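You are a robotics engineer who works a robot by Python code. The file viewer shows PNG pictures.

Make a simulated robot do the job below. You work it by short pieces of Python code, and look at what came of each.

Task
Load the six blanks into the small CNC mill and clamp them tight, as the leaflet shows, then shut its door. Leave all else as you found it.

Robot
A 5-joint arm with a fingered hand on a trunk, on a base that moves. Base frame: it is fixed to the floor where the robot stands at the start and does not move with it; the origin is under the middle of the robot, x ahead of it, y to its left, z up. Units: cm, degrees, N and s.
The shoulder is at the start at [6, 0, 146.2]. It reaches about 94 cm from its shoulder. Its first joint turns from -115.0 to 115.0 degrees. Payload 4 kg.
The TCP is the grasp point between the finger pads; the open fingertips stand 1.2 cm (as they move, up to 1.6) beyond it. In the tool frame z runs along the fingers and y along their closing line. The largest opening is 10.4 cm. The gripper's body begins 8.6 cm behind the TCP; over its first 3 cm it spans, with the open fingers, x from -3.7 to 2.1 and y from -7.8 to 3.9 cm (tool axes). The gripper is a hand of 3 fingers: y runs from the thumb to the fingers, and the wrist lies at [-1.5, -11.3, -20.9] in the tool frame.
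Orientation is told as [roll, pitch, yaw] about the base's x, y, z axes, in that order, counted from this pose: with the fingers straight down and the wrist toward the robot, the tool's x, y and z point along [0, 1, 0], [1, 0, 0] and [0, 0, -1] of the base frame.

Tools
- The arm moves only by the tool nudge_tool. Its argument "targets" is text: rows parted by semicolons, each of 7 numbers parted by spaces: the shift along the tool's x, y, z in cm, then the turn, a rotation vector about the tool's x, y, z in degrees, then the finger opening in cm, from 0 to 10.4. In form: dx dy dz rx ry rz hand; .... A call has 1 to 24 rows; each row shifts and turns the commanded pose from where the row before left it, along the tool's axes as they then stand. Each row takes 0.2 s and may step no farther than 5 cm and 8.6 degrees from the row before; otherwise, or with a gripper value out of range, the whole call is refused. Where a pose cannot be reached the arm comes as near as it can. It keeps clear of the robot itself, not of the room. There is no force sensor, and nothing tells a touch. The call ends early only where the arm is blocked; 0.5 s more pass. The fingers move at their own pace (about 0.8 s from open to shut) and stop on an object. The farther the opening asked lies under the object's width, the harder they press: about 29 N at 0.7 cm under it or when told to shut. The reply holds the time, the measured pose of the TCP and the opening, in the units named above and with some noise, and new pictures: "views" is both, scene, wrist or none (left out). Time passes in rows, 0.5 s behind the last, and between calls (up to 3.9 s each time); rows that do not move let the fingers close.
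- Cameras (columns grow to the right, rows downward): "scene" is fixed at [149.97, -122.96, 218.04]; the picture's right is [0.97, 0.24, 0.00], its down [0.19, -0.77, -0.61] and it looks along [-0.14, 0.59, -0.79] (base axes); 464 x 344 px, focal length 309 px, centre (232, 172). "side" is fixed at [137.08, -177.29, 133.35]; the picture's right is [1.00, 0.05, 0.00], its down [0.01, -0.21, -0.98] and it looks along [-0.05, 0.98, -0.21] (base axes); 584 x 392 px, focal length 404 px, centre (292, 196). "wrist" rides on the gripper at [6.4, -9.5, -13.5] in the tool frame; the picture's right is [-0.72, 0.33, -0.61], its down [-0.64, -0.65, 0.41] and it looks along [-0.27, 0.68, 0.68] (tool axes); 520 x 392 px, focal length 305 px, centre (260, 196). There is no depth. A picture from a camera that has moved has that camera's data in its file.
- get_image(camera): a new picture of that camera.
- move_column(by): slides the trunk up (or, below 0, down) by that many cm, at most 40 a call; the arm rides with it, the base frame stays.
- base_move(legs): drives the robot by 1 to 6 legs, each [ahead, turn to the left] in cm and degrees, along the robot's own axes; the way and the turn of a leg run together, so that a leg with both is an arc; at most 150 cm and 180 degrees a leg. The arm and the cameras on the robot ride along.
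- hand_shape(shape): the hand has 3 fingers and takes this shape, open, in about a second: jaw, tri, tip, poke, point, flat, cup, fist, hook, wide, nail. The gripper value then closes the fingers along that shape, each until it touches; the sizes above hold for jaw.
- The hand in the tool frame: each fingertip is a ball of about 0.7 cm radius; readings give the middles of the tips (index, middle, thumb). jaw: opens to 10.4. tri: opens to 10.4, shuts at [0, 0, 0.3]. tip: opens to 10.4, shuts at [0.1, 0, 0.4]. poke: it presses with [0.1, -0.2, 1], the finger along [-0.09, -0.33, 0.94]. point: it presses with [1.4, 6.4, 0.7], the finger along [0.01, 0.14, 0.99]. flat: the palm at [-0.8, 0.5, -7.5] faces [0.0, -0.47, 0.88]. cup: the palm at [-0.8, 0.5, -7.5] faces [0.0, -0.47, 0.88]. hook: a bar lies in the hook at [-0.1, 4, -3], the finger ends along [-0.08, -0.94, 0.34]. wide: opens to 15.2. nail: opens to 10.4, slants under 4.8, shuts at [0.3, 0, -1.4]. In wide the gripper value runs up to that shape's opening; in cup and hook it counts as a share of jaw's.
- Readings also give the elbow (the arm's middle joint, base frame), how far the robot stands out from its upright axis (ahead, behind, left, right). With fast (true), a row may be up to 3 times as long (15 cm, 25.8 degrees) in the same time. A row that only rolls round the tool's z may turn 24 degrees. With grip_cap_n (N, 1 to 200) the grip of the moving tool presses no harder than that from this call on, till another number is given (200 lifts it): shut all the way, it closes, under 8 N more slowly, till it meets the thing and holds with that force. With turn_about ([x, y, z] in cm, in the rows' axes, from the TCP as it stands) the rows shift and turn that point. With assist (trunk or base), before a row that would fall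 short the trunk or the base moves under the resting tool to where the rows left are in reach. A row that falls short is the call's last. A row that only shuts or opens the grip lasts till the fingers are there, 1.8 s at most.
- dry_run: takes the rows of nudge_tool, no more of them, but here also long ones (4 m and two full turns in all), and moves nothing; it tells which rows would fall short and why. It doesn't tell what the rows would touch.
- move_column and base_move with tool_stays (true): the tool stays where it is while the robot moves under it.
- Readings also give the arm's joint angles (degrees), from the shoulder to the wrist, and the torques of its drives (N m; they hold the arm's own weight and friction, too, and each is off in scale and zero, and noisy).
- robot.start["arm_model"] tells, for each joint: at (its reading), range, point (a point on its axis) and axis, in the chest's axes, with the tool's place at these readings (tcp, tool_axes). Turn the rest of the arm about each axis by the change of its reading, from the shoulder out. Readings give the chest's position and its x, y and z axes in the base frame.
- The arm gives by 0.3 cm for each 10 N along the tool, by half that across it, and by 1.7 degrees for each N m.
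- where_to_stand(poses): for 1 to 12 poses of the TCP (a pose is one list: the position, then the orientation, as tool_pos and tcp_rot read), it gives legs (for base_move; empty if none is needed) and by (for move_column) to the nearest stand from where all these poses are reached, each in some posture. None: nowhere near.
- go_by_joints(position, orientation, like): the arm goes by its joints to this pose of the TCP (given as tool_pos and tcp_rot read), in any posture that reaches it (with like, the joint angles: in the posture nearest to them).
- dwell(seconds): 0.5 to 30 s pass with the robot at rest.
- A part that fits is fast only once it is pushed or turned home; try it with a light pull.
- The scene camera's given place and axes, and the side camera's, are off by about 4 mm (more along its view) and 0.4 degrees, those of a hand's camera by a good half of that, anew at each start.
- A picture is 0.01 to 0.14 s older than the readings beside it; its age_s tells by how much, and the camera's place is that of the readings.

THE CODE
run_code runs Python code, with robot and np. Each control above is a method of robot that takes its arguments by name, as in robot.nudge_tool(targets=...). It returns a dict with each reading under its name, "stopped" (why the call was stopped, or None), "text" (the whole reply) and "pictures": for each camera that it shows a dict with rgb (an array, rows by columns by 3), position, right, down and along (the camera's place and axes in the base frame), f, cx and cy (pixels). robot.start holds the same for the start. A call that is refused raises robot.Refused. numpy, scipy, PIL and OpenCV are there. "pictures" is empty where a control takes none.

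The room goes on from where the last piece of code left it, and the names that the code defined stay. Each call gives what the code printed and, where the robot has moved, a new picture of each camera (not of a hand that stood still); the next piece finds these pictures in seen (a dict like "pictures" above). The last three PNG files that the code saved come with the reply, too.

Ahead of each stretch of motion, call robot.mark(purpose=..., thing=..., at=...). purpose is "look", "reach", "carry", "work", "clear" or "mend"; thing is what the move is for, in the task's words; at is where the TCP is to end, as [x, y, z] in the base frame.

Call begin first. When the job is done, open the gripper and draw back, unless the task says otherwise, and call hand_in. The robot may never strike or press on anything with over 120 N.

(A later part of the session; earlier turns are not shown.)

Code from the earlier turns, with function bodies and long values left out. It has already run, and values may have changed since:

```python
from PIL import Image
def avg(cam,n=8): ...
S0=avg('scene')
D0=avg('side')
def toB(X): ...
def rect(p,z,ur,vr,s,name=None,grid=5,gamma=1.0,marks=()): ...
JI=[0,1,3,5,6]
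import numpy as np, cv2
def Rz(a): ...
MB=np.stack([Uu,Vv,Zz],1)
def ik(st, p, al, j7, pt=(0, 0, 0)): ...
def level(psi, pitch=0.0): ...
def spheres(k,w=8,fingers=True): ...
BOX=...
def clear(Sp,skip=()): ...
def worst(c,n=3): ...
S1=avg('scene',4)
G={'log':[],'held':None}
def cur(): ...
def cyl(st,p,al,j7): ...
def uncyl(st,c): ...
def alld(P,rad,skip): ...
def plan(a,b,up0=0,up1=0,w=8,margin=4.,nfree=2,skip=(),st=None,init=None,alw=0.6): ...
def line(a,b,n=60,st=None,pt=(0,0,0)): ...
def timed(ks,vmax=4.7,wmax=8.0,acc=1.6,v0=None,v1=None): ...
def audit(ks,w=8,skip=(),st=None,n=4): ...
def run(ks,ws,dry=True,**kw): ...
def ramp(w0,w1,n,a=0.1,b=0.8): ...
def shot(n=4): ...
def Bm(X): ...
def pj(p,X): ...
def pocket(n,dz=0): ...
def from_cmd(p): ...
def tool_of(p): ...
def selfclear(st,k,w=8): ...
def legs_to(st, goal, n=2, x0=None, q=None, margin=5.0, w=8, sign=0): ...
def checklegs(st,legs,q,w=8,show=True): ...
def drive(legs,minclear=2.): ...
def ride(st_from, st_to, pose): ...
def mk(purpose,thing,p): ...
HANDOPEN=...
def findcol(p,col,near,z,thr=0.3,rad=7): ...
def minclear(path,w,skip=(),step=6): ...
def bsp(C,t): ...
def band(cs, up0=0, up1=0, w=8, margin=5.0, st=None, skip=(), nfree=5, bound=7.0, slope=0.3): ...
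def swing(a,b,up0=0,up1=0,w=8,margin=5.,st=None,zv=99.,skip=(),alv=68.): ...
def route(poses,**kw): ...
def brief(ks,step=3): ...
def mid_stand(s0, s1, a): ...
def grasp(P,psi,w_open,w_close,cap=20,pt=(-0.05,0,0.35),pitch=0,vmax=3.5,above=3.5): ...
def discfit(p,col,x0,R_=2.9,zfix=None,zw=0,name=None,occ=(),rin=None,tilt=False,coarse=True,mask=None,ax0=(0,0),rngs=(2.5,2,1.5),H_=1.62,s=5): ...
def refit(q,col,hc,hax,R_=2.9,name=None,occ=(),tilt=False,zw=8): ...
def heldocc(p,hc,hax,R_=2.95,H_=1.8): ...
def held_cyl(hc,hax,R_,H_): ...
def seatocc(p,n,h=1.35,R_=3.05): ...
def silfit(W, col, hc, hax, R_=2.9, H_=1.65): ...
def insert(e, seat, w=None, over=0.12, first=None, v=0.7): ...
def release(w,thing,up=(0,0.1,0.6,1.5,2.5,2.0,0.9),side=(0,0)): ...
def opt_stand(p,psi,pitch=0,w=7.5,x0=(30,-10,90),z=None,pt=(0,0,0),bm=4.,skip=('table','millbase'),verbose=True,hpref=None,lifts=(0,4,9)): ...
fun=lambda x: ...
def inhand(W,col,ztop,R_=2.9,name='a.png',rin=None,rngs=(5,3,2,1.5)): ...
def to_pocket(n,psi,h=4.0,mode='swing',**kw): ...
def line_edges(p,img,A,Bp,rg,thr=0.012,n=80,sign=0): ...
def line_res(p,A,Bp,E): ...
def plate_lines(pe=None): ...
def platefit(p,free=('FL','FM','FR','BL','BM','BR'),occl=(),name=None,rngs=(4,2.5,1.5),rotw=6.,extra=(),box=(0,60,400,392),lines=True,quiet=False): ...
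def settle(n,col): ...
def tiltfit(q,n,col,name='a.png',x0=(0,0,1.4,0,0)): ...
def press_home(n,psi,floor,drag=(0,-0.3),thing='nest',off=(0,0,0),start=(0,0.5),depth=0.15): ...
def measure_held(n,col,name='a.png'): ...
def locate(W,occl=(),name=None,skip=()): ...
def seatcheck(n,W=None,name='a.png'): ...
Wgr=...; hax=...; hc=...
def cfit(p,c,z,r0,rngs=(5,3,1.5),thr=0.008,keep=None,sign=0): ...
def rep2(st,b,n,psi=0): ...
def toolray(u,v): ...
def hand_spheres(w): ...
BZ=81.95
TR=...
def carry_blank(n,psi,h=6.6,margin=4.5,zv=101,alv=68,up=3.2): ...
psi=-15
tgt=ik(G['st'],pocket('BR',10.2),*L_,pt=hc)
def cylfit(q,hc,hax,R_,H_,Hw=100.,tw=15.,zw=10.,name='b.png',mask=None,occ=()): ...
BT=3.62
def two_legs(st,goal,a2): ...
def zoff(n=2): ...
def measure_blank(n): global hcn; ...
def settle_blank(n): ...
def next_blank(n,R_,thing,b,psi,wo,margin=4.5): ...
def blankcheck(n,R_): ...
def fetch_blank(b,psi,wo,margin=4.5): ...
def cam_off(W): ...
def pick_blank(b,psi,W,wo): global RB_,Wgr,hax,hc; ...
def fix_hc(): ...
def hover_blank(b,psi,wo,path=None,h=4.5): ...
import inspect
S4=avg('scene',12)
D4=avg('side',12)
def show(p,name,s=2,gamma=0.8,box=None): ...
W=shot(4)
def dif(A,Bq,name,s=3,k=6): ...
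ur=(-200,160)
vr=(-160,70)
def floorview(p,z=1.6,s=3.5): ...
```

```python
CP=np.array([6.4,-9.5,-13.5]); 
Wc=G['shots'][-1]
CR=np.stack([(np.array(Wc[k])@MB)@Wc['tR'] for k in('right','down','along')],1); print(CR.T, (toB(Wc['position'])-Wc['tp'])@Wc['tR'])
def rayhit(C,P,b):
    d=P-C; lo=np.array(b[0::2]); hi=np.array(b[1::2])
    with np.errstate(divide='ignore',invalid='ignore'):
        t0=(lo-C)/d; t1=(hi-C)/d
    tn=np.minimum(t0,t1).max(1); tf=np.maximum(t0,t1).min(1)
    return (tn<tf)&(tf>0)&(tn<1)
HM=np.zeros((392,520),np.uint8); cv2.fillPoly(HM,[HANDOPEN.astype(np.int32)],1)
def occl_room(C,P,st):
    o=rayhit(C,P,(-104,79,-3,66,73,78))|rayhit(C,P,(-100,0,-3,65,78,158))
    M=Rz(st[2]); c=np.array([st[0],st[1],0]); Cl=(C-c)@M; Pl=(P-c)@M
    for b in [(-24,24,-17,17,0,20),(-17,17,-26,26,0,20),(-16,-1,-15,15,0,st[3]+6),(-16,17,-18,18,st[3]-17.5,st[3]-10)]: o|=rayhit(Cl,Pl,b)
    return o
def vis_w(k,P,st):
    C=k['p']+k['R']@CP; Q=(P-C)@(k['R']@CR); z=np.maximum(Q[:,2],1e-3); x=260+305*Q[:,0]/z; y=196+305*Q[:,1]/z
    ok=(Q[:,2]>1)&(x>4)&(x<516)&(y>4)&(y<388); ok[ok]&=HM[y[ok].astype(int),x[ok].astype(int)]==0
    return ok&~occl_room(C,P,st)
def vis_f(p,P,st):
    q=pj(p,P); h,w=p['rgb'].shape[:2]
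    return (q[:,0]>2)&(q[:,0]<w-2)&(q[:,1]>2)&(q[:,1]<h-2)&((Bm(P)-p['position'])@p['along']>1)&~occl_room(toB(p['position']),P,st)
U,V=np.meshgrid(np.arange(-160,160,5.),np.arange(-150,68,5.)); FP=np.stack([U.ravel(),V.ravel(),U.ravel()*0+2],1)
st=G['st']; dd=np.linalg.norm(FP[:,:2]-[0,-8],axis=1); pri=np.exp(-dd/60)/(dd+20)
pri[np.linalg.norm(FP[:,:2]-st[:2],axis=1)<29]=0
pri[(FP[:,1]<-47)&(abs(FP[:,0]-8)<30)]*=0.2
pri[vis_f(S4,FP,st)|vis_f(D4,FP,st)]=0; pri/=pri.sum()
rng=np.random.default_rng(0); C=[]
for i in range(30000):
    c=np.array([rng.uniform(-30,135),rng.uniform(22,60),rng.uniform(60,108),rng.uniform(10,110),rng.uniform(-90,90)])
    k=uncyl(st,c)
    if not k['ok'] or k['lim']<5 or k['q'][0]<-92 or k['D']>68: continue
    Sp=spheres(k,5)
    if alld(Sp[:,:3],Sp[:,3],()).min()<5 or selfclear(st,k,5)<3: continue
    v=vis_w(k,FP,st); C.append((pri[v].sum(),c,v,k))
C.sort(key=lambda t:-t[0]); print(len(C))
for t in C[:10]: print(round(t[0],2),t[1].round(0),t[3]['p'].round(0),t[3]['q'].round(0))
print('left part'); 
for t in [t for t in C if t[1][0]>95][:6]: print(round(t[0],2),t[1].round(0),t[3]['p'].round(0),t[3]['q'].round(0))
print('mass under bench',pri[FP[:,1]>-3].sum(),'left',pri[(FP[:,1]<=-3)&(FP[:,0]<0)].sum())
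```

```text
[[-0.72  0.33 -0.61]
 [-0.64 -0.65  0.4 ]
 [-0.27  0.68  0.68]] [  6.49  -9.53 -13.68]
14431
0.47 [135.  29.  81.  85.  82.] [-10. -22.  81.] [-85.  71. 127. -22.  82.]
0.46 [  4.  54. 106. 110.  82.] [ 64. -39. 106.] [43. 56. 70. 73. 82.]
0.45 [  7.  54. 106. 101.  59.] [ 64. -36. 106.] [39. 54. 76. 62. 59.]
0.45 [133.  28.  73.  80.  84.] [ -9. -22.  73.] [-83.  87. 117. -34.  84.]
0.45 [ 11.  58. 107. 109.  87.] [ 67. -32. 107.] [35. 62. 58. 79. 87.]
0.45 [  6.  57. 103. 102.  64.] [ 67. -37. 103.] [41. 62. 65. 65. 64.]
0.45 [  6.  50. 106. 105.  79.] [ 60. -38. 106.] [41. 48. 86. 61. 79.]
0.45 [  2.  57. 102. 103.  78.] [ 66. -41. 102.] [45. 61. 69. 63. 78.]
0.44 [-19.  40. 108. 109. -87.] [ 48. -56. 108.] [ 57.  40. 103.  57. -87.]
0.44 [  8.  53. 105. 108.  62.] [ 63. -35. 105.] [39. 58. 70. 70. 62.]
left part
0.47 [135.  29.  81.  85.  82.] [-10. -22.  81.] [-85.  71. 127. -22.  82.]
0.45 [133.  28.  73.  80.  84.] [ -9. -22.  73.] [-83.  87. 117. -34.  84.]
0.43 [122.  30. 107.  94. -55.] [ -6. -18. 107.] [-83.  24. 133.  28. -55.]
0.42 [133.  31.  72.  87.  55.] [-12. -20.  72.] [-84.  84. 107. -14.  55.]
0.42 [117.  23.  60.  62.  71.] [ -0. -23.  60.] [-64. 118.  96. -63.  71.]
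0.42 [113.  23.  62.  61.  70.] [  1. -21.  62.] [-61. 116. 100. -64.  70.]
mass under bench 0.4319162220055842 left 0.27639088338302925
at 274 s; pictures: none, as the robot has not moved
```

```python
c0=cyl(st,*cur()); print(c0)
wt=np.array([0.8,1,1,0.5,0.4])
CC=np.array([t[1] for t in C]); VV=np.array([t[2] for t in C]).astype(np.float32)
nz=pri>0; VV=VV[:,nz]; pr=pri[nz].astype(np.float32)
d0=np.linalg.norm((CC-c0)*wt,axis=1)
s1=VV@pr-0.002*d0; top=np.argsort(-s1)[:150]; out=[]
for i in top:
    rem=pr*(1-VV[i]); s2=VV@rem; d=np.linalg.norm((CC-CC[i])*wt,axis=1); j=np.argmax(s2-0.002*d)
    rem2=rem*(1-VV[j]); s3=VV@rem2; d2=np.linalg.norm((CC-CC[j])*wt,axis=1); l=np.argmax(s3-0.002*d2)
    out.append((s1[i]+s2[j]-0.002*d[j]+0.6*(s3[l]-0.002*d2[l]),CC[i].round(0),VV[i]@pr,CC[j].round(0),s2[j],CC[l].round(0),s3[l]))
out.sort(key=lambda t:-t[0])
for o in out[:8]: print(np.round(o[0],2),o[1],'%.2f'%o[2],o[3],'%.2f'%o[4],o[5],'%.2f'%o[6])
```

```text
[124.76  62.58  97.92  51.7  -18.8 ]
0.58 [127.  31.  85.  75. -68.] 0.38 [127.  30. 107. 110. -82.] 0.33 [ 56.  32.  86.  56. -75.] 0.14
0.58 [87. 26. 75. 58. 79.] 0.43 [ 72.  27.  99. 104.  73.] 0.33 [ 47.  30. 106. 105.  89.] 0.08
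0.58 [120.  27.  92.  82. -70.] 0.41 [127.  30. 107. 110. -82.] 0.29 [ 56.  32.  86.  56. -75.] 0.16
0.57 [126.  36.  91.  71. -46.] 0.34 [127.  30. 107. 110. -82.] 0.34 [ 56.  32.  86.  56. -75.] 0.16
0.57 [123.  31.  87.  74. -53.] 0.36 [125.  27. 101. 109. -78.] 0.32 [ 56.  32.  86.  56. -75.] 0.16
0.57 [127.  30. 107. 110. -82.] 0.37 [127.  31.  85.  75. -68.] 0.35 [ 68.  33.  85.  46. -59.] 0.13
0.57 [122.  28.  88.  80. -65.] 0.38 [127.  30. 107. 110. -82.] 0.32 [ 56.  32.  86.  56. -75.] 0.16
0.57 [123.  29.  86.  82. -80.] 0.40 [127.  30. 107. 110. -82.] 0.31 [ 56.  32.  86.  56. -75.] 0.14
at 274 s; pictures: none, as the robot has not moved
```

```python
k1=uncyl(st,np.array([126,31,104,102,-65.])); print(k1['p'],k1['q'],pri[vis_w(k1,FP,st)].sum())
b=(k1['p'],102,-65.)
path=plan(cur(),b,up0=12,up1=0,w=3,margin=4,nfree=1)
ks=timed(path); m=audit(ks,3)
print([k['p'].round(0).tolist() for k in ks])
print([round(k['q'][0]) for k in ks])
```

```text
[ -8.24 -17.87 104.  ] [-88.13  33.17 124.55  34.28 -65.  ] 0.3953480129265617
rows 13 ok True lim 22.4 Dmax 52.1 self 4.0 [('stud2', (1.8, 0, 44)), ('bBM', (5.5, 0, 44)), ('bFL', (5.6, 0, 34)), ('plate', (5.8, 0, 34))]
[[-26.0, 8.0, 99.0], [-25.0, 7.0, 102.0], [-23.0, 4.0, 104.0], [-21.0, 2.0, 104.0], [-20.0, -1.0, 104.0], [-18.0, -4.0, 104.0], [-16.0, -7.0, 103.0], [-14.0, -9.0, 103.0], [-12.0, -12.0, 103.0], [-11.0, -14.0, 103.0], [-9.0, -16.0, 103.0], [-9.0, -17.0, 104.0], [-8.0, -18.0, 104.0]]
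[-82, -82, -83, -83, -84, -84, -85, -86, -86, -87, -88, -88, -88]
at 274 s; pictures: none, as the robot has not moved
```

```python
mk('mend','look for the dropped blank',k1['p'])
run(ks,ramp(2.9,5.4,len(ks),0.3,0.9))
W=shot(6); show(W,'a.png',2.5,0.7); Image.fromarray(floorview(W)).save('b.png')
```

```text
t 276.8 stopped None tcp [ -8.35 -17.94 103.94] meas-cmd [-0.12 -0.07 -0.06] rot err [ 0.04 -0.08 -0.01] w 5.28 q [-88.7  33.1 124.8  34.1 -64.7] al 102.0 th 41.3 tq [  0.62 -14.39  -3.53   0.31  -0.07] st [  5.57 -47.01  42.6  131.49]
at 277 s; pictures: scene, wrist, side, a.png, b.png
```

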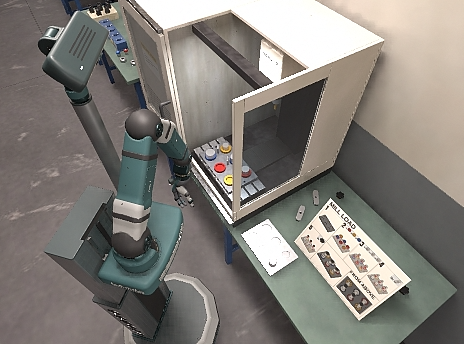

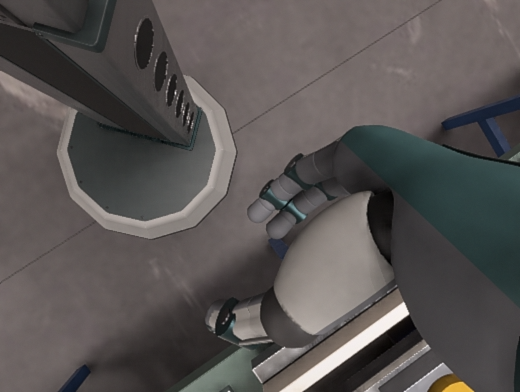

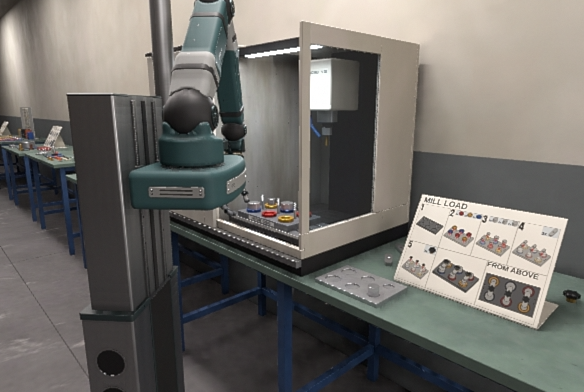

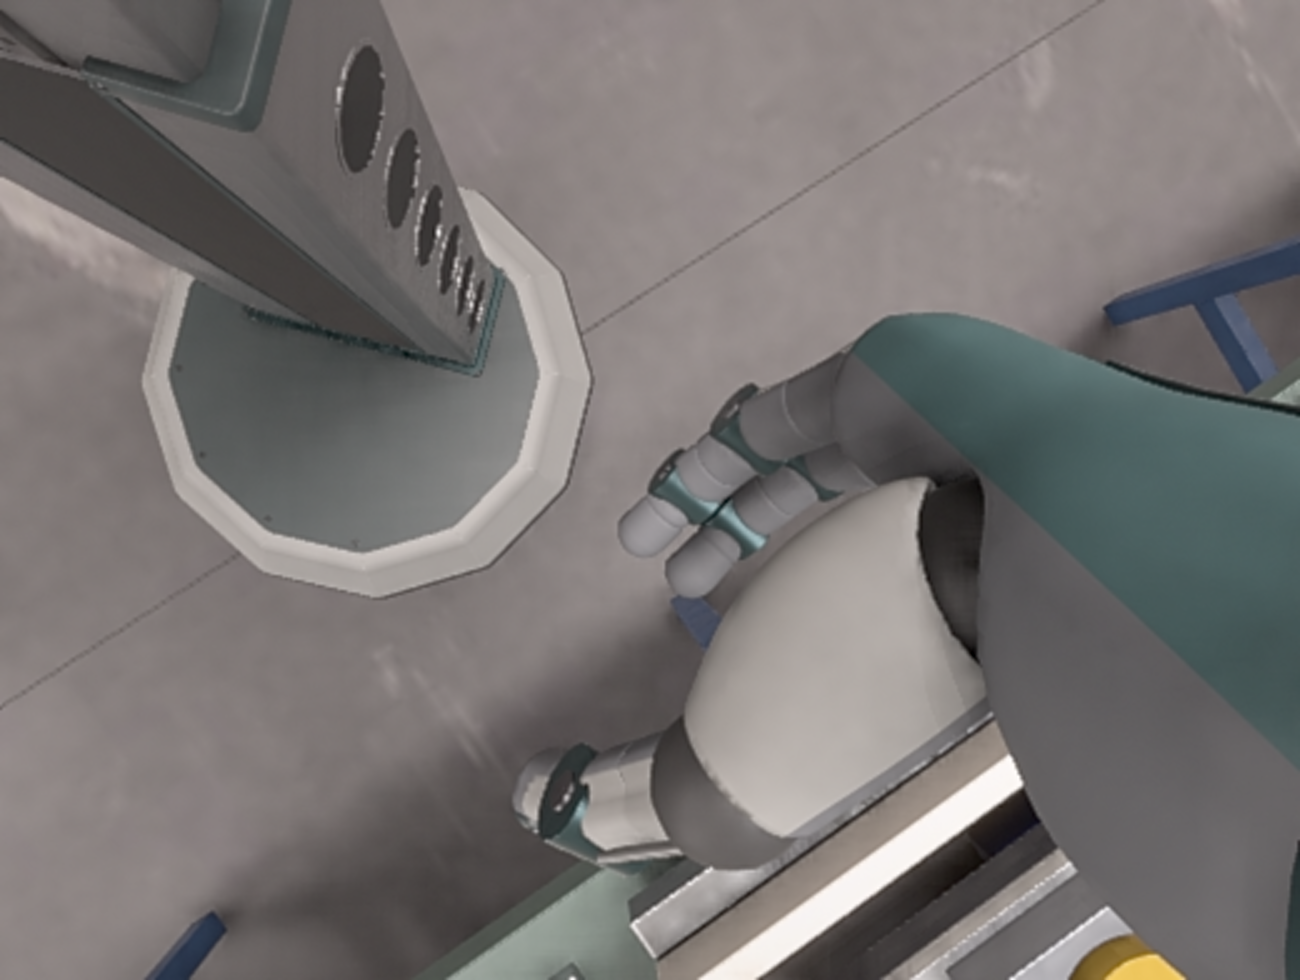

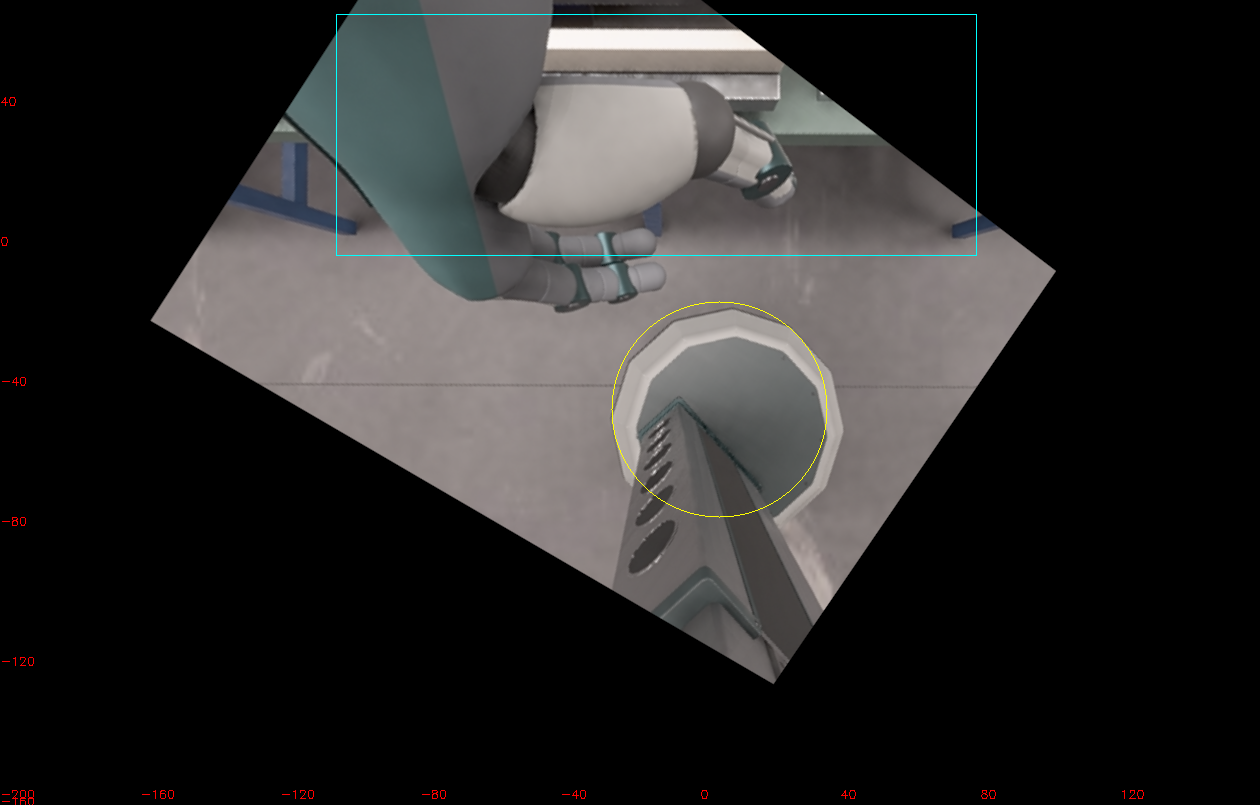

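```python
S5=avg('scene',12); D5=avg('side',12)
a=np.asarray(S5['rgb'],np.float32); b_=np.asarray(S0['rgb'],np.float32)
im=np.hstack([a[90:240,150:330],b_[90:240,150:330]]); show(im,'a.png',4,0.6)
a=np.asarray(D5['rgb'],np.float32); b_=np.asarray(D0['rgb'],np.float32)
im=np.vstack([a[170:290,180:420],b_[170:290,180:420]]); show(im,'b.png',4.5,0.6)
kk=dict(p=G['p'],R=G['R']); pri1=pri*(~vis_w(kk,FP,st)); print(pri1.sum())
c0=cyl(st,*cur()); pr=pri1[nz].astype(np.float32)
d0=np.linalg.norm((CC-c0)*wt,axis=1); s1=VV@pr-0.001*d0; top=np.argsort(-s1)[:150]; out=[]
for i in top:
    rem=pr*(1-VV[i]); s2=VV@rem; d=np.linalg.norm((CC-CC[i])*wt,axis=1); j=np.argmax(s2-0.001*d)
    out.append((s1[i]+0.7*(s2[j]-0.001*d[j]),CC[i].round(0),VV[i]@pr,CC[j].round(0),s2[j]))
out.sort(key=lambda t:-t[0])
for o in out[:8]: print(np.round(o[0],2),o[1],'%.2f'%o[2],o[3],'%.2f'%o[4])
```

```text
0.6028259275195325
0.32 [97. 30. 66. 64. 59.] 0.35 [12. 25. 70. 59. 80.] 0.12
0.32 [87. 26. 75. 58. 79.] 0.36 [ 71.  35.  94. 103.  80.] 0.08
0.31 [75. 22. 80. 45. 87.] 0.35 [ 35.  27. 101.  97.  74.] 0.12
0.31 [58. 23. 78. 55. 83.] 0.33 [  8.  53. 105. 108.  62.] 0.17
0.31 [74. 24. 69. 49. 75.] 0.35 [ 35.  27. 101.  97.  74.] 0.11
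0.31 [73. 25. 70. 54. 80.] 0.36 [ 35.  27. 101.  97.  74.] 0.10
0.31 [63. 23. 77. 50. 74.] 0.32 [  8.  53. 105. 108.  62.] 0.17
0.31 [113.  33.  88.  71. -65.] 0.25 [58. 23. 78. 55. 83.] 0.20
at 277 s; pictures: a.png, b.png
```

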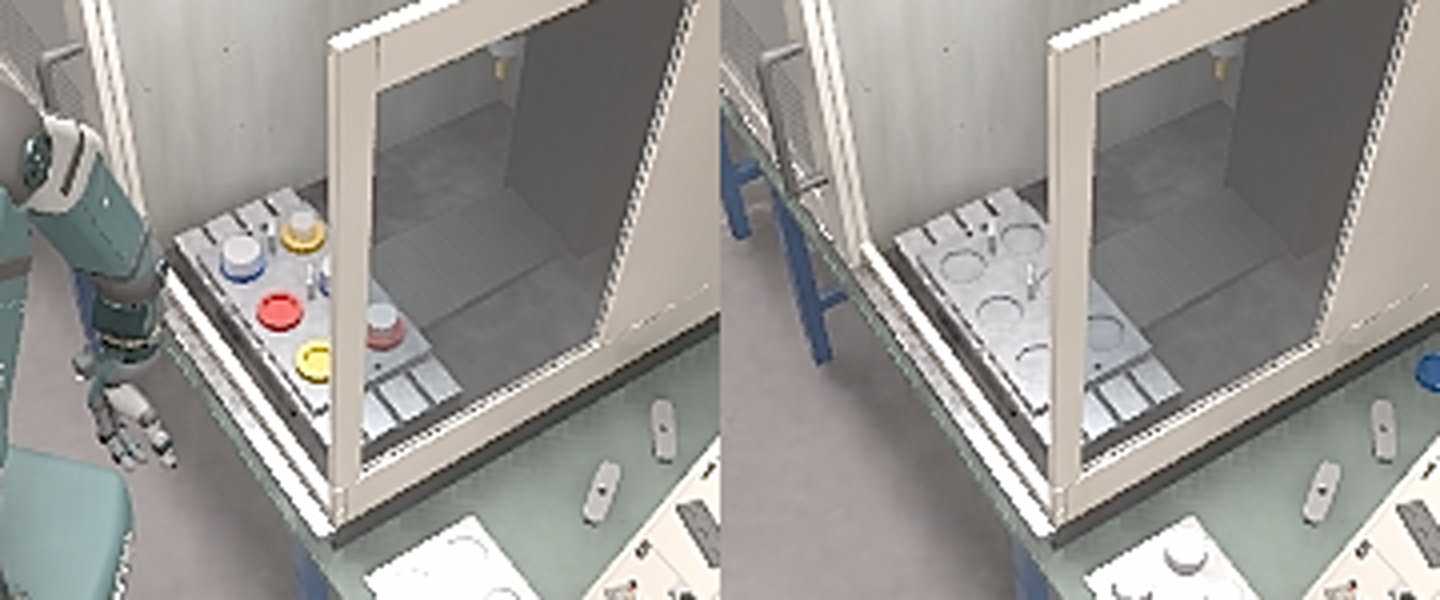

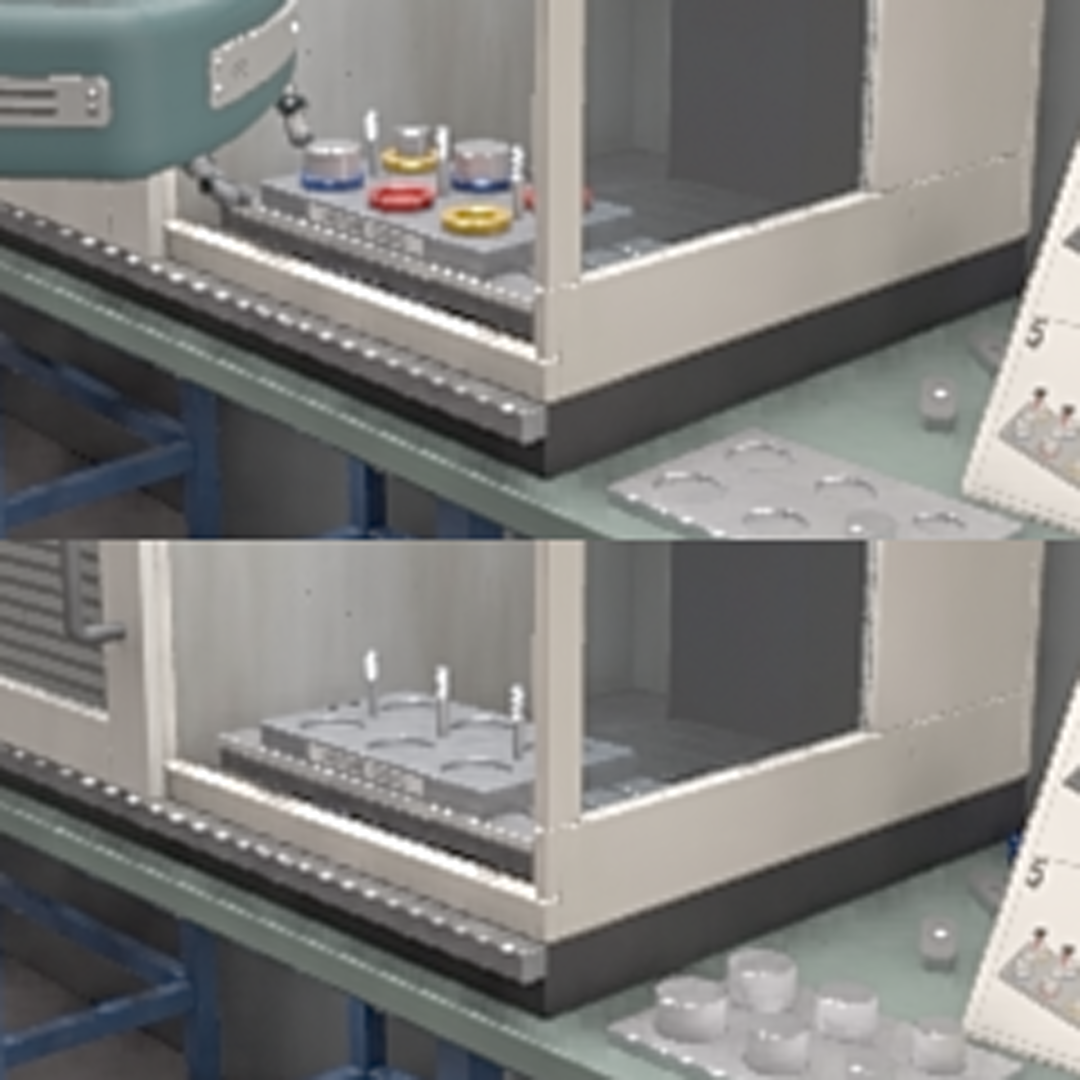

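```python
ub=(FP[:,1]>-3)&(FP[:,0]>-60)&(FP[:,0]<100); pr=(pri1*np.where(ub,1,0.3))[nz].astype(np.float32); print(pr.sum())
s1=VV@pr-0.0008*d0
for i in np.argsort(-s1)[:10]: print(CC[i].round(0),'%.2f'%(VV[i]@pr),'%.0f'%d0[i],C[i][3]['p'].round(0),C[i][3]['q'].round(0))
i=np.argmax(s1)
def score(c):
    k=uncyl(st,c)
    if not k['ok'] or k['lim']<6 or k['q'][0]<-92: return -9
    Sp=spheres(k,5.4)
    if alld(Sp[:,:3],Sp[:,3],()).min()<6 or selfclear(st,k,5.4)<4: return -9
    return vis_w(k,FP[nz],st)@pr-0.0008*np.linalg.norm((c-c0)*wt)
for start in [CC[i],np.array([60,30,84,56,-60.])]:
    c=start.copy(); sc=score(c)
    for it in range(1500):
        c2=c+rng.normal(0,1,5)*[4,1.5,3,4,6]; s2=score(c2)
        if s2>sc: c,sc=c2,s2
    k=uncyl(st,c); print(c.round(0),sc,vis_w(k,FP[nz],st)@pr,k['p'],k['q'])
```

```text
0.41009712
[97. 30. 66. 64. 59.] 0.33 69 [  7. -14.  66.] [-47. 102. 105. -54.  59.]
[95. 30. 62. 58. 71.] 0.33 76 [  7. -13.  62.] [-45. 112.  95. -59.  71.]
[113.  23.  62.  61.  70.] 0.33 72 [  1. -21.  62.] [-61. 116. 100. -64.  70.]
[87. 26. 75. 58. 79.] 0.33 75 [ 11. -17.  75.] [-36.  97. 124. -73.  79.]
[117.  23.  60.  62.  71.] 0.32 74 [ -0. -23.  60.] [-64. 118.  96. -63.  71.]
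[87. 24. 72. 67. 49.] 0.31 66 [ 11. -19.  72.] [-36.  95. 121. -60.  49.]
[84. 25. 64. 44. 78.] 0.32 83 [ 13. -18.  64.] [-33. 122.  96. -85.  78.]
[120.  22.  61.  52.  78.] 0.32 76 [ -1. -24.  61.] [-68. 125.  93. -77.  78.]
[83. 28. 62. 54. 60.] 0.31 78 [ 14. -15.  62.] [-32. 114.  97. -67.  60.]
[94. 29. 65. 75. 40.] 0.30 64 [  8. -14.  65.] [-44.  99. 102. -35.  40.]
[84. 27. 72. 57. 68.] 0.28302351294357553 0.34213403 [ 12.7  -16.46  72.33] [-33.26  99.64 119.03 -71.35  67.98]
[ 74.  32.  82.  63. -91.] 0.2775125356454107 0.3191877 [ 18.91 -11.79  81.95] [-37.71  73.5  130.17 -50.78 -91.29]
at 277 s; pictures: none, as the robot has not moved
```

```python
k2=uncyl(st,np.array([74,31,82,63,-88.])); print(k2['p']+k2['R']@CP, vis_w(k2,FP[nz],st)@pr)
path=plan(cur(),(k2['p'],63,-88.),w=5.4,margin=5,nfree=1)
ks=timed(path); m=audit(ks,5.4)
if m>4:
    mk('mend','look for the dropped blank',k2['p'])
    run(ks,5.4)
    W=shot(6); show(W,'a.png',2.5,0.6); Image.fromarray(floorview(W)).save('b.png')
```

```text
[ 15.59 -26.01  93.81] 0.31853592
rows 11 ok True lim 13.8 Dmax 38.7 self 2.5 [('millbase', (6.0, 5, 48)), ('rwall', (6.1, 3, 30)), ('table', (7.1, 9, 44)), ('tray', (9.2, 7, 44))]
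t 280.1 stopped None tcp [ 18.4  -13.32  81.9 ] meas-cmd [-0.13 -0.17 -0.1 ] rot err [-0.14  0.05 -0.14] w 5.28 q [-38.   74.1 132.  -53.  -87.9] al 63.1 th -9.4 tq [  0.26 -15.84   2.18  -0.57   0.  ] st [  5.57 -47.01  42.6  131.49]
at 280 s; pictures: scene, wrist, side, a.png, b.png
```

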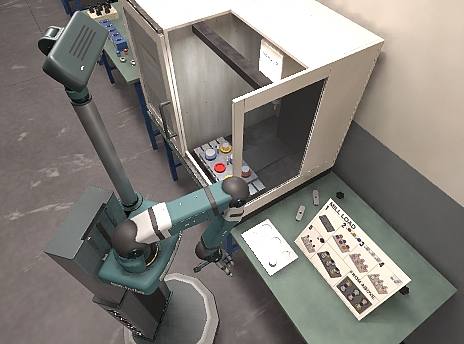

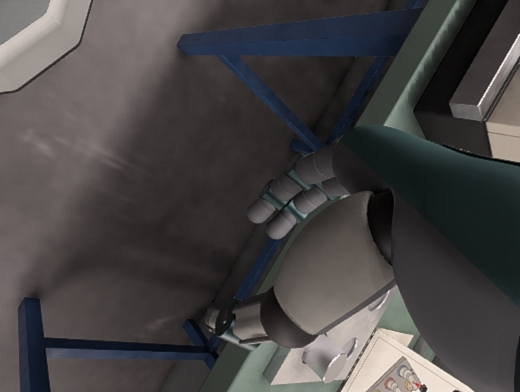

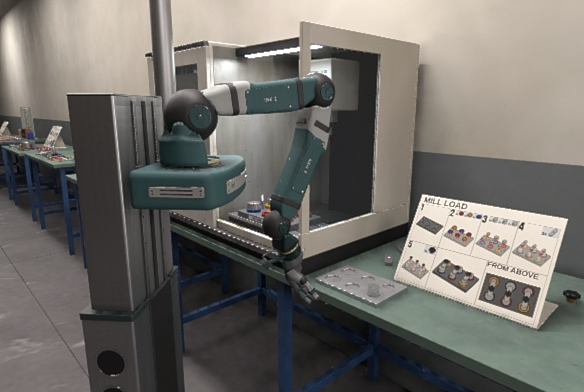

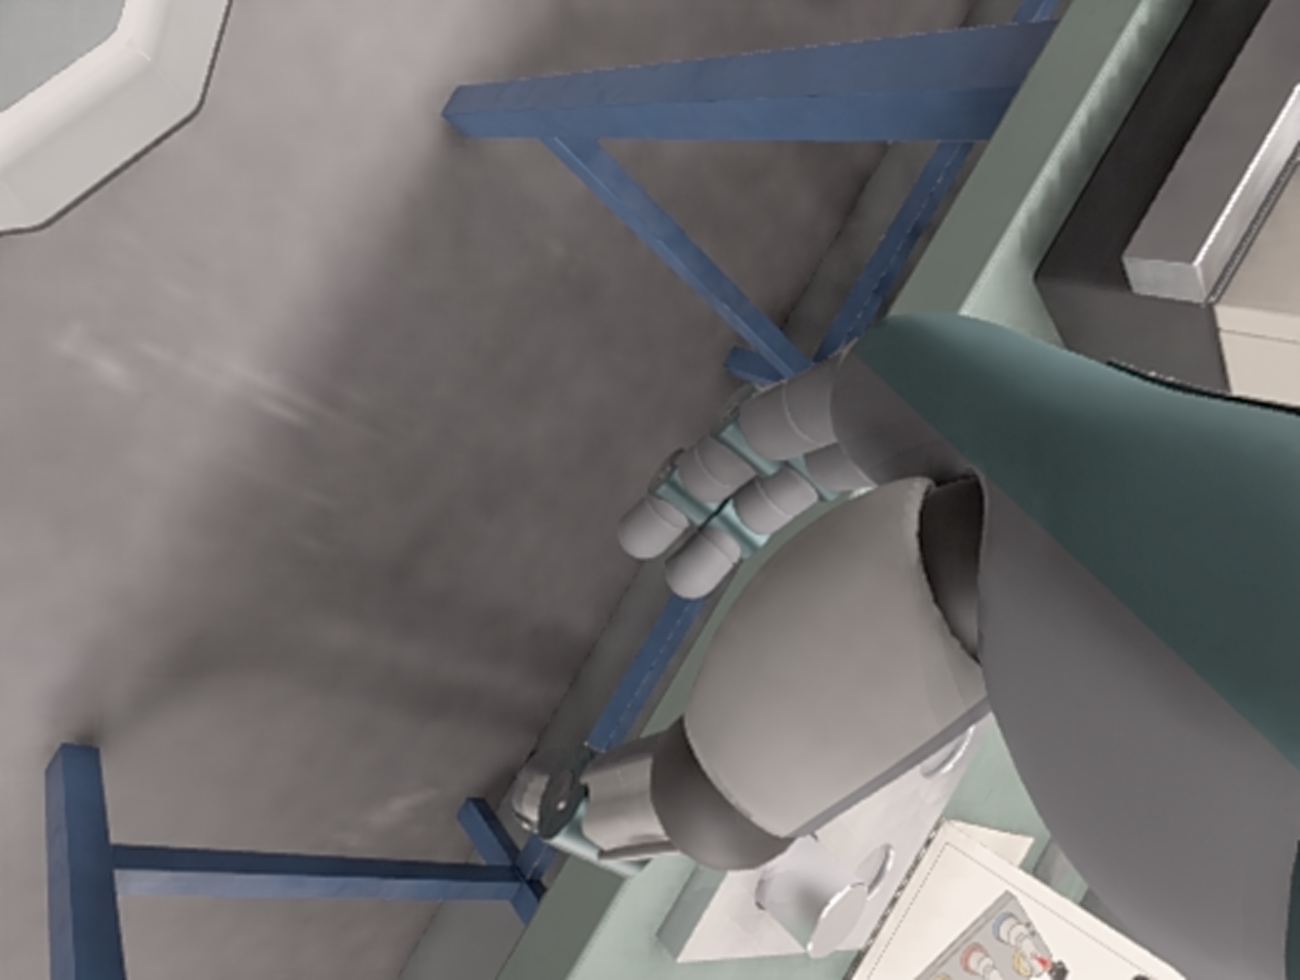

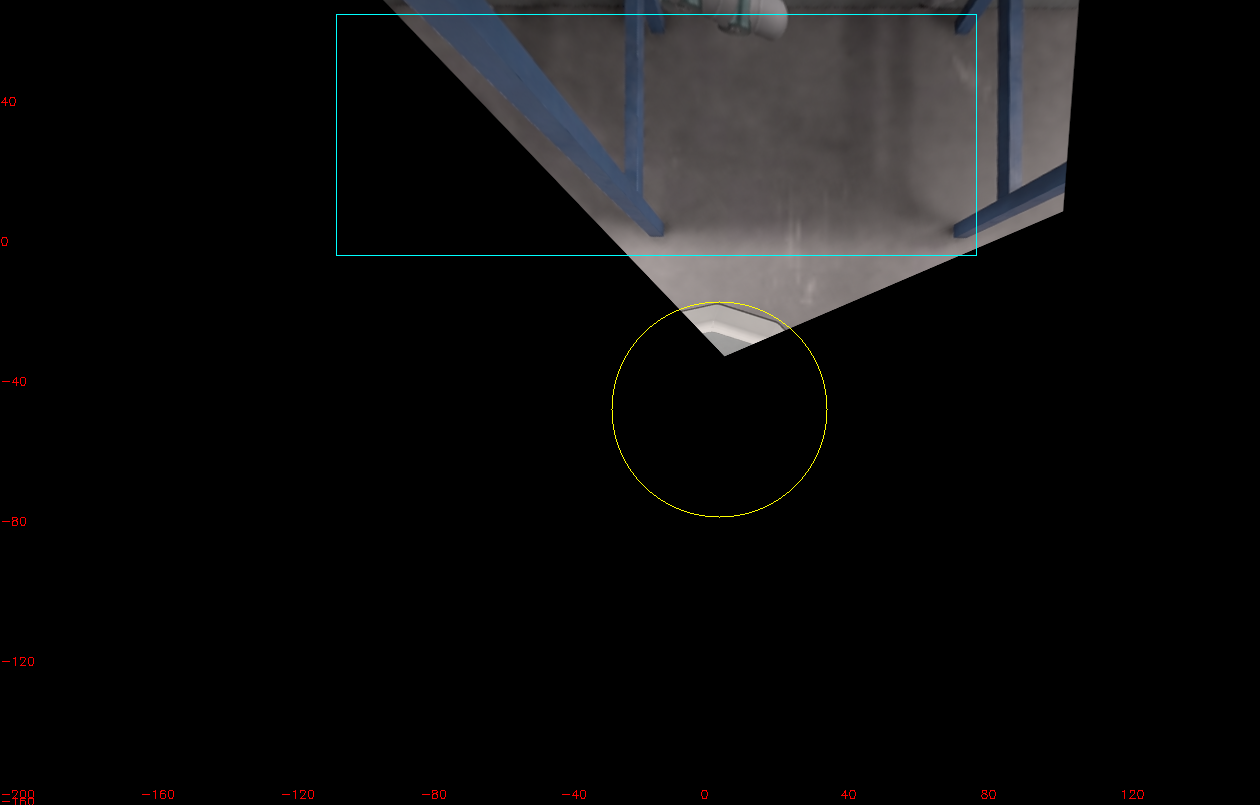

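```python
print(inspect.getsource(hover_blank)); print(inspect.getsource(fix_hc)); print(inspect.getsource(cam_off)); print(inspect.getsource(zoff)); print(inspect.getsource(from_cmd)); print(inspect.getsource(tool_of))
psi=18; tgt=((*TR['S1'][:2],BZ+4.5),*level(psi))
path=plan(cur(),tgt,up0=6,up1=4,w=5.0,margin=4,nfree=1); ks=timed(path); audit(ks,5.0); brief(ks,2)
print(BOX)
```

```text
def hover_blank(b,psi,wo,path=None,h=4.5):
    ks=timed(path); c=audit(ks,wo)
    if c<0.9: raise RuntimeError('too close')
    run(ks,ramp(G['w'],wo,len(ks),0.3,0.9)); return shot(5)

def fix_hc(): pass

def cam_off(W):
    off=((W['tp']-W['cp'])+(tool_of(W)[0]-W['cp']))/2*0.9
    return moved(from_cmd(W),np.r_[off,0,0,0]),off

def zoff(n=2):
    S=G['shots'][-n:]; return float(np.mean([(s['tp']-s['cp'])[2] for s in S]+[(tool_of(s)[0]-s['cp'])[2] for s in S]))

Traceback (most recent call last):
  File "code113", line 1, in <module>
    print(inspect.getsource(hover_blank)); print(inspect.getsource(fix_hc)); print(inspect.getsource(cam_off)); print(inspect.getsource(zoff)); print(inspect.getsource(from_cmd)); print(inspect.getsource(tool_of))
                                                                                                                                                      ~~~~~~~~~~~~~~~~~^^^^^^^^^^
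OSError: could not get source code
at 280 s; pictures: none, as the robot has not moved
```

```python
psi=18; tgt=((*TR['S1'][:2],BZ+4.5),*level(psi))
path=plan(cur(),tgt,up0=6,up1=4,w=5.0,margin=4,nfree=1); ks=timed(path); audit(ks,5.0); brief(ks,2)
print(BOX)
# clearance at FR with deeper grip
for ps in (15,18,22,26):
    k=ik(G['st'],pocket('FR',BT-1.15),*level(ps),pt=(-0.05,0,0.35)); print(ps,[worst(clear(spheres(k,w)),4) for w in (2.8,3.8)], k['az']-90)
```

```text
rows 13 ok True lim 12.3 Dmax 45.6 self 3.2 [('tray', (2.9, 12, 34)), ('table', (7.2, 12, 34)), ('rwall', (11.4, 0, 8)), ('millbase', (12.7, 2, 21))]
[[19, -13, 83, 63, -38], [20, -10, 86, 61, -36], [21, -7, 87, 58, -34], [23, -3, 88, 56, -32], [24, 1, 88, 53, -31], [25, 4, 88, 51, -29], [26, 5, 86, 51, -29]]
{'table': (-104, 79, -3.1, 66, 74, 78.0), 'millbase': (-99, 0.2, -3, 65, 78, 88.4), 'plate': (-46.6, -4, 3.5, 22.6, 85, np.float64(92.40929938552235)), 'rwall': (-2.4, 0.45, -0.1, 65, 78, 158), 'lbody': (-100, -48.3, -3, 65, 78, 160), 'handle': (-53.5, -50.3, -9, -2, 100, 123.5), 'bar': (-49, 0, 11.3, 17, 151.5, 157), 'roof': (-49, 0, 28.5, 65, 155, 158), 'head': (-34, -17, 32, 55, 114, 155), 'wall': (-300, 300, 68.5, 80, 0, 300), 'leg1': (-14, -9, 1, 66, 0, 74), 'leg2': (72, 78, 1, 66, 0, 74), 'leg0': (-103, -97, 1, 66, 0, 75), 'tray': (6, 30.2, 0.5, 17.3, 78, 82.3), 'stud1': (np.float64(-35.718606265186), np.float64(-34.918606265186), np.float64(13.079964847219053), np.float64(13.879964847219053), np.float64(92.40929938552235), 98.7), 'stud2': (np.float64(-26.07034051225334), np.float64(-25.27034051225334), np.float64(13.007258138013455), np.float64(13.807258138013456), np.float64(92.40929938552235), 98.7), 'stud3': (np.float64(-16.42207475932068), np.float64(-15.62207475932068), np.float64(12.934551428807858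), np.float64(13.734551428807858), np.float64(92.40929938552235), 98.7), 'rwall2': (-2, 0.9, 25, 65, 78, 158), 'foot': (22, 65.3, 21, 40.2, 77.9, 78.5), 'fin1': (56, 58, 24, 38.5, 78, 90), 'fin2': (29, 31.5, 24, 38.5, 78, 90), 'bBR': (np.float64(-17.77151291527307), np.float64(-14.201512915273073), np.float64(16.26864992445635), np.float64(19.83864992445635), np.float64(92.40929938552235), np.float64(96.40929938552235)), 'bBL': (np.float64(-36.728044421138385), np.float64(-33.838044421138385), np.float64(16.754063342867546), np.float64(19.644063342867547), np.float64(92.40929938552235), np.float64(96.40929938552235)), 'bBM': (np.float64(-27.75977866820573), np.float64(-23.50977866820573), np.float64(16.00135663366195), np.float64(20.25135663366195), np.float64(92.40929938552235), np.float64(96.05929938552235)), 'bFL': (np.float64(-37.479168109233605), np.float64(-33.229168109233605), np.float64(6.635866351570559), np.float64(10.88586635157056), np.float64(92.40929938552235), np.float64(96.05929938552235))}
15 [[('stud3', 1.0, 48), ('plate', 1.6, 34), ('rwall', 3.0, 18), ('bBR', 4.3, 47)], [('stud3', 0.9, 47), ('plate', 1.6, 34), ('rwall', 3.0, 18), ('bBR', 4.0, 46)]] 26.627100610853702
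18 [[('stud3', 1.3, 47), ('plate', 1.6, 34), ('rwall', 3.2, 18), ('bBR', 4.4, 46)], [('stud3', 1.2, 45), ('plate', 1.6, 34), ('rwall', 3.2, 18), ('bBR', 4.1, 46)]] 26.89467464365181
22 [[('stud3', 1.5, 44), ('plate', 1.6, 34), ('rwall', 3.5, 18), ('bBR', 4.6, 46)], [('stud3', 1.4, 44), ('plate', 1.6, 34), ('rwall', 3.5, 18), ('bBR', 4.4, 46)]] 27.255423608558914
26 [[('plate', 1.5, 34), ('stud3', 1.7, 44), ('rwall', 3.9, 18), ('bBR', 4.9, 45)], [('plate', 1.5, 34), ('stud3', 1.6, 44), ('rwall', 3.9, 18), ('bBR', 4.6, 45)]] 27.61979633378391
at 280 s; pictures: none, as the robot has not moved
```

```python
def pick_blank(b,psi,W,wo,depth=1.2,cap=26):
    global hc,hax,Wgr,RB_
    RB_=TR[b][2]; q,off=cam_off(W)
    X=discfit(q,None,[*TR[b][:2],BZ],R_=RB_-0.04,zw=60,coarse=False,rngs=(7,4,2,1.5),name='c.png',s=3)
    if np.hypot(*(X[:2]-TR[b][:2]))>0.5: raise RuntimeError('odd fit')
    r=grasp(np.array([X[0],X[1],BZ-depth])-off,psi,wo,2*RB_-1.7,cap=cap,pt=(-0.12,0,0.35),above=2.5); print(r['fingertips'])
    Wgr=shot(5); hc,hax=inhand(Wgr,None,BZ-zoff(),R_=RB_-0.04,rngs=(5,3,2,1.5),name='b.png'); G['held']=held_cyl(hc,hax,RB_,3.3)
psi=15; tgt=((*TR['S1'][:2],BZ+4.5),*level(psi))
path=plan(cur(),tgt,up0=6,up1=4,w=5.0,margin=4,nfree=1)
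mk('reach','small blank',(*TR['S1'][:2],BZ-0.85))
W=hover_blank('S1',psi,4.9,path=path); show(W,'a.png',2.5,0.7)
pick_blank('S1',psi,W,4.9)
```

```text
rows 13 ok True lim 12.4 Dmax 45.8 self 3.2 [('tray', (3.0, 12, 34)), ('table', (7.3, 12, 34)), ('rwall', (11.4, 0, 8)), ('millbase', (12.7, 1, 21))]
t 283.2 stopped None tcp [26.05  4.87 86.44] meas-cmd [ 0.18 -0.13 -0.01] rot err [-0.21 -0.14 -0.04] w 5.03 q [-28.9  65.3 110.5 -34.1 -19.2] al 51.7 th -18.5 tq [  0.72 -18.78  -2.56  -0.63   0.09] st [  5.57 -47.01  42.6  131.49]
disc [26.07  5.16 81.95] tilt [-0. -0.] n 115 121 rms 0.25
rows 4 ok True lim 38.4 Dmax 49.0 self 14.3 [('leaf', (11.2, 3, 36)), ('foot', (11.9, 3, 36)), ('fin2', (13.7, 2, 49)), ('rwall', (14.0, 3, 31))]
t 285.7 stopped None tcp [25.69  5.29 81.  ] meas-cmd [-0.1   0.02 -0.13] rot err [-0.19  0.16 -0.24] w 2.62 q [-29.1  74.2 103.2 -35.8 -18.9] al 51.6 th -18.3 tq [  0.83 -19.09  -2.15  -0.72   0.03] st [  5.57 -47.01  42.6  131.49]
[[0.64, 1.95, 0.29], [-1.16, 1.81, 0.34], [0.05, -2.22, 0.26]]
disc [26.13  5.35 82.07] tilt [-0. -0.] n 86 87 rms 0.32
in tool [-0.52  0.1  -0.85] axis [-0.2  -0.   -0.98]
at 286 s; pictures: scene, wrist, side, a.png, c.png, b.png
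```

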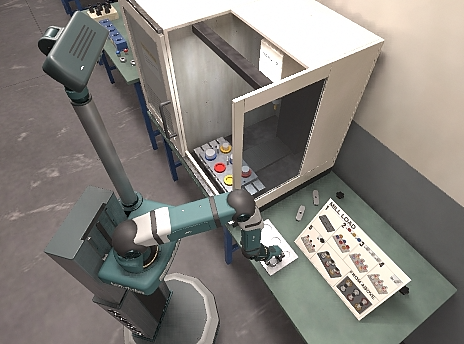

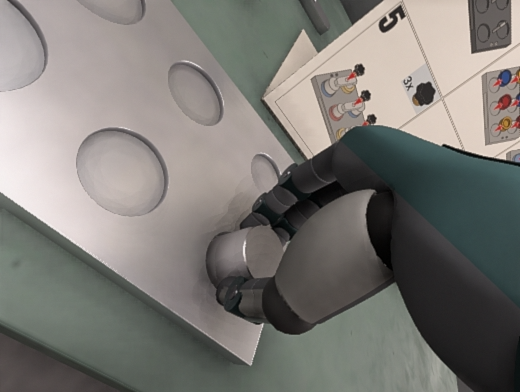

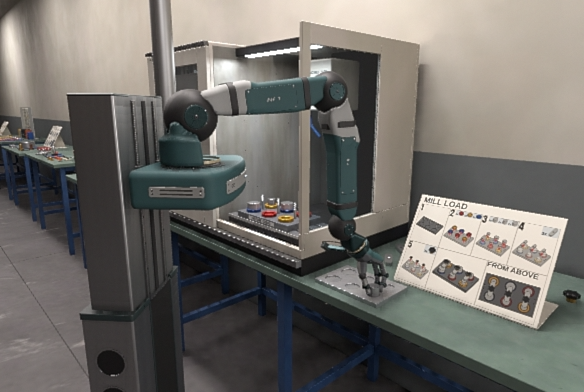

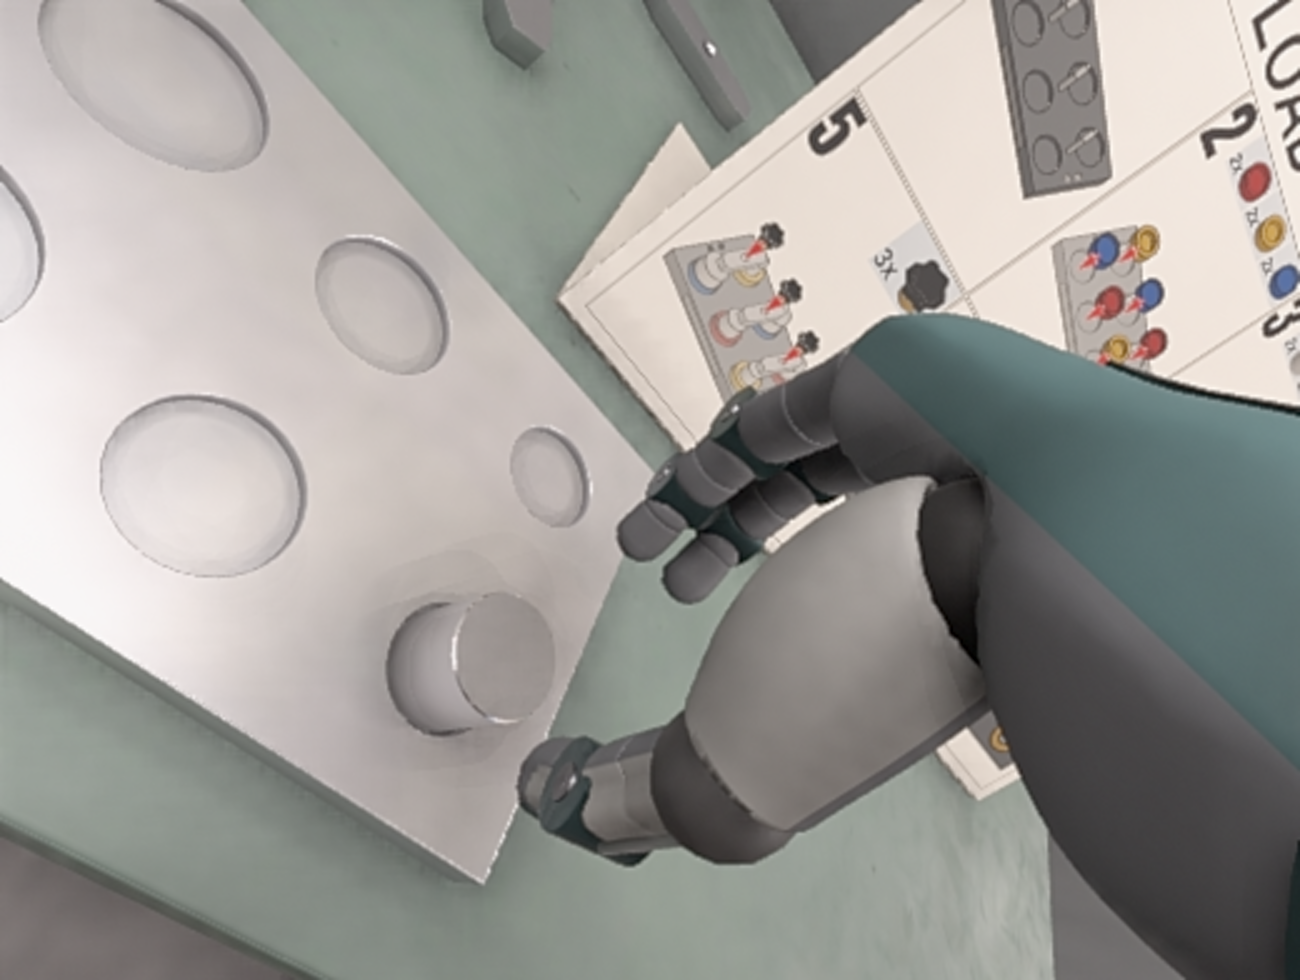

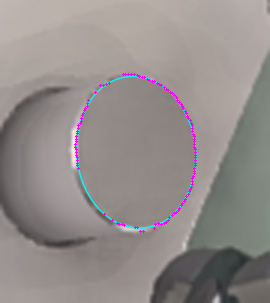

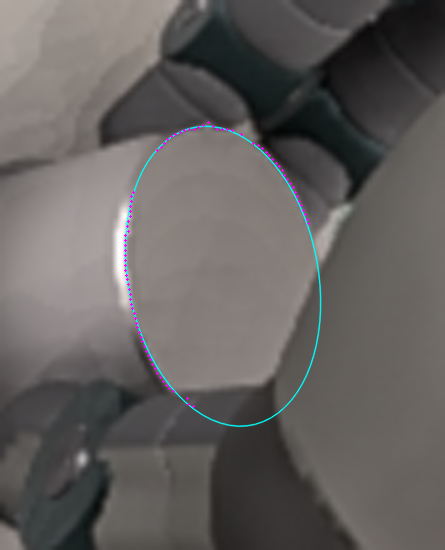

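```python
def carry_blank(n,psi,h=6.0,margin=4.5,zv=101,alv=62,up=3.2,vmax=3.9):
    G['alj']=level(psi); tgt=ik(G['st'],pocket(n,h+3.6),*level(psi),pt=hc); p0,al,j7=cur(); a=(p0+[0,0,up],*level(psi))
    path=line((p0,al,j7),a,20)+swing(a,(tgt['p'],*level(psi)),up0=4,up1=3,w=2*RB_-0.6,zv=zv,margin=margin,alv=alv)[1:]+line((tgt['p'],*level(psi)),(tgt['p']-[0,0,3.6],*level(psi)),20)[1:]
    ks=timed(path,vmax=vmax,wmax=6,v0=0.7,v1=0.6,acc=1.0); c=audit(ks[3:],2*RB_-0.6); brief(ks,3); return ks,c
ks,c=carry_blank('FR',15)
print(len(ks),c)
```

```text
rows 20 ok True lim 4.9 Dmax 47.8 self 2.1 [('stud3', (1.4, 19, 46)), ('plate', (2.6, 19, 82)), ('rwall', (3.2, 19, 18)), ('tray', (4.0, 0, 82))]
[[26, 5, 82, 52, -29], [24, 4, 89, 53, -31], [16, -3, 93, 61, -39], [8, -9, 97, 67, -52], [-2, -9, 100, 66, -67], [-11, -3, 102, 59, -75], [-16, 7, 103, 52, -75], [-16, 8, 98, 51, -74]]
23 1.4
at 286 s; pictures: none, as the robot has not moved
```

```python
mk('carry','small blank',ks[-1]['p']-[0,0,2.2])
run(ks,G['w'])
if G['r']['width']>2.3: e=measure_blank('FR')
show(G['shots'][-1],'c.png',2.5,0.6)
```

```text
t 290.9 stopped None tcp [-16.3    8.49  97.32] meas-cmd [-0.06  0.17 -0.15] rot err [-0.11 -0.03 -0.11] w 2.34 q [-74.4  51.8 105.9 -16.1 -18.8] al 51.6 th 27.0 tq [  0.49 -20.15  -4.65  -0.77   0.04] st [  5.57 -47.01  42.6  131.49]
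platefit [ 0.04  0.03  0.07 -0.1   0.03 -0.12] n 257 281 rms 0.36
cyl top(tool) [-0.52  0.01 -0.93] tilt [-1.2  -1.24] H 3.22 n [55, 65] 119 rms 0.23
bottom offset [ 0.1  -0.02  5.9 ] tool-cmd [-0.02 -0.01 -0.17]
at 291 s; pictures: scene, wrist, side, a.png, b.png, c.png
```

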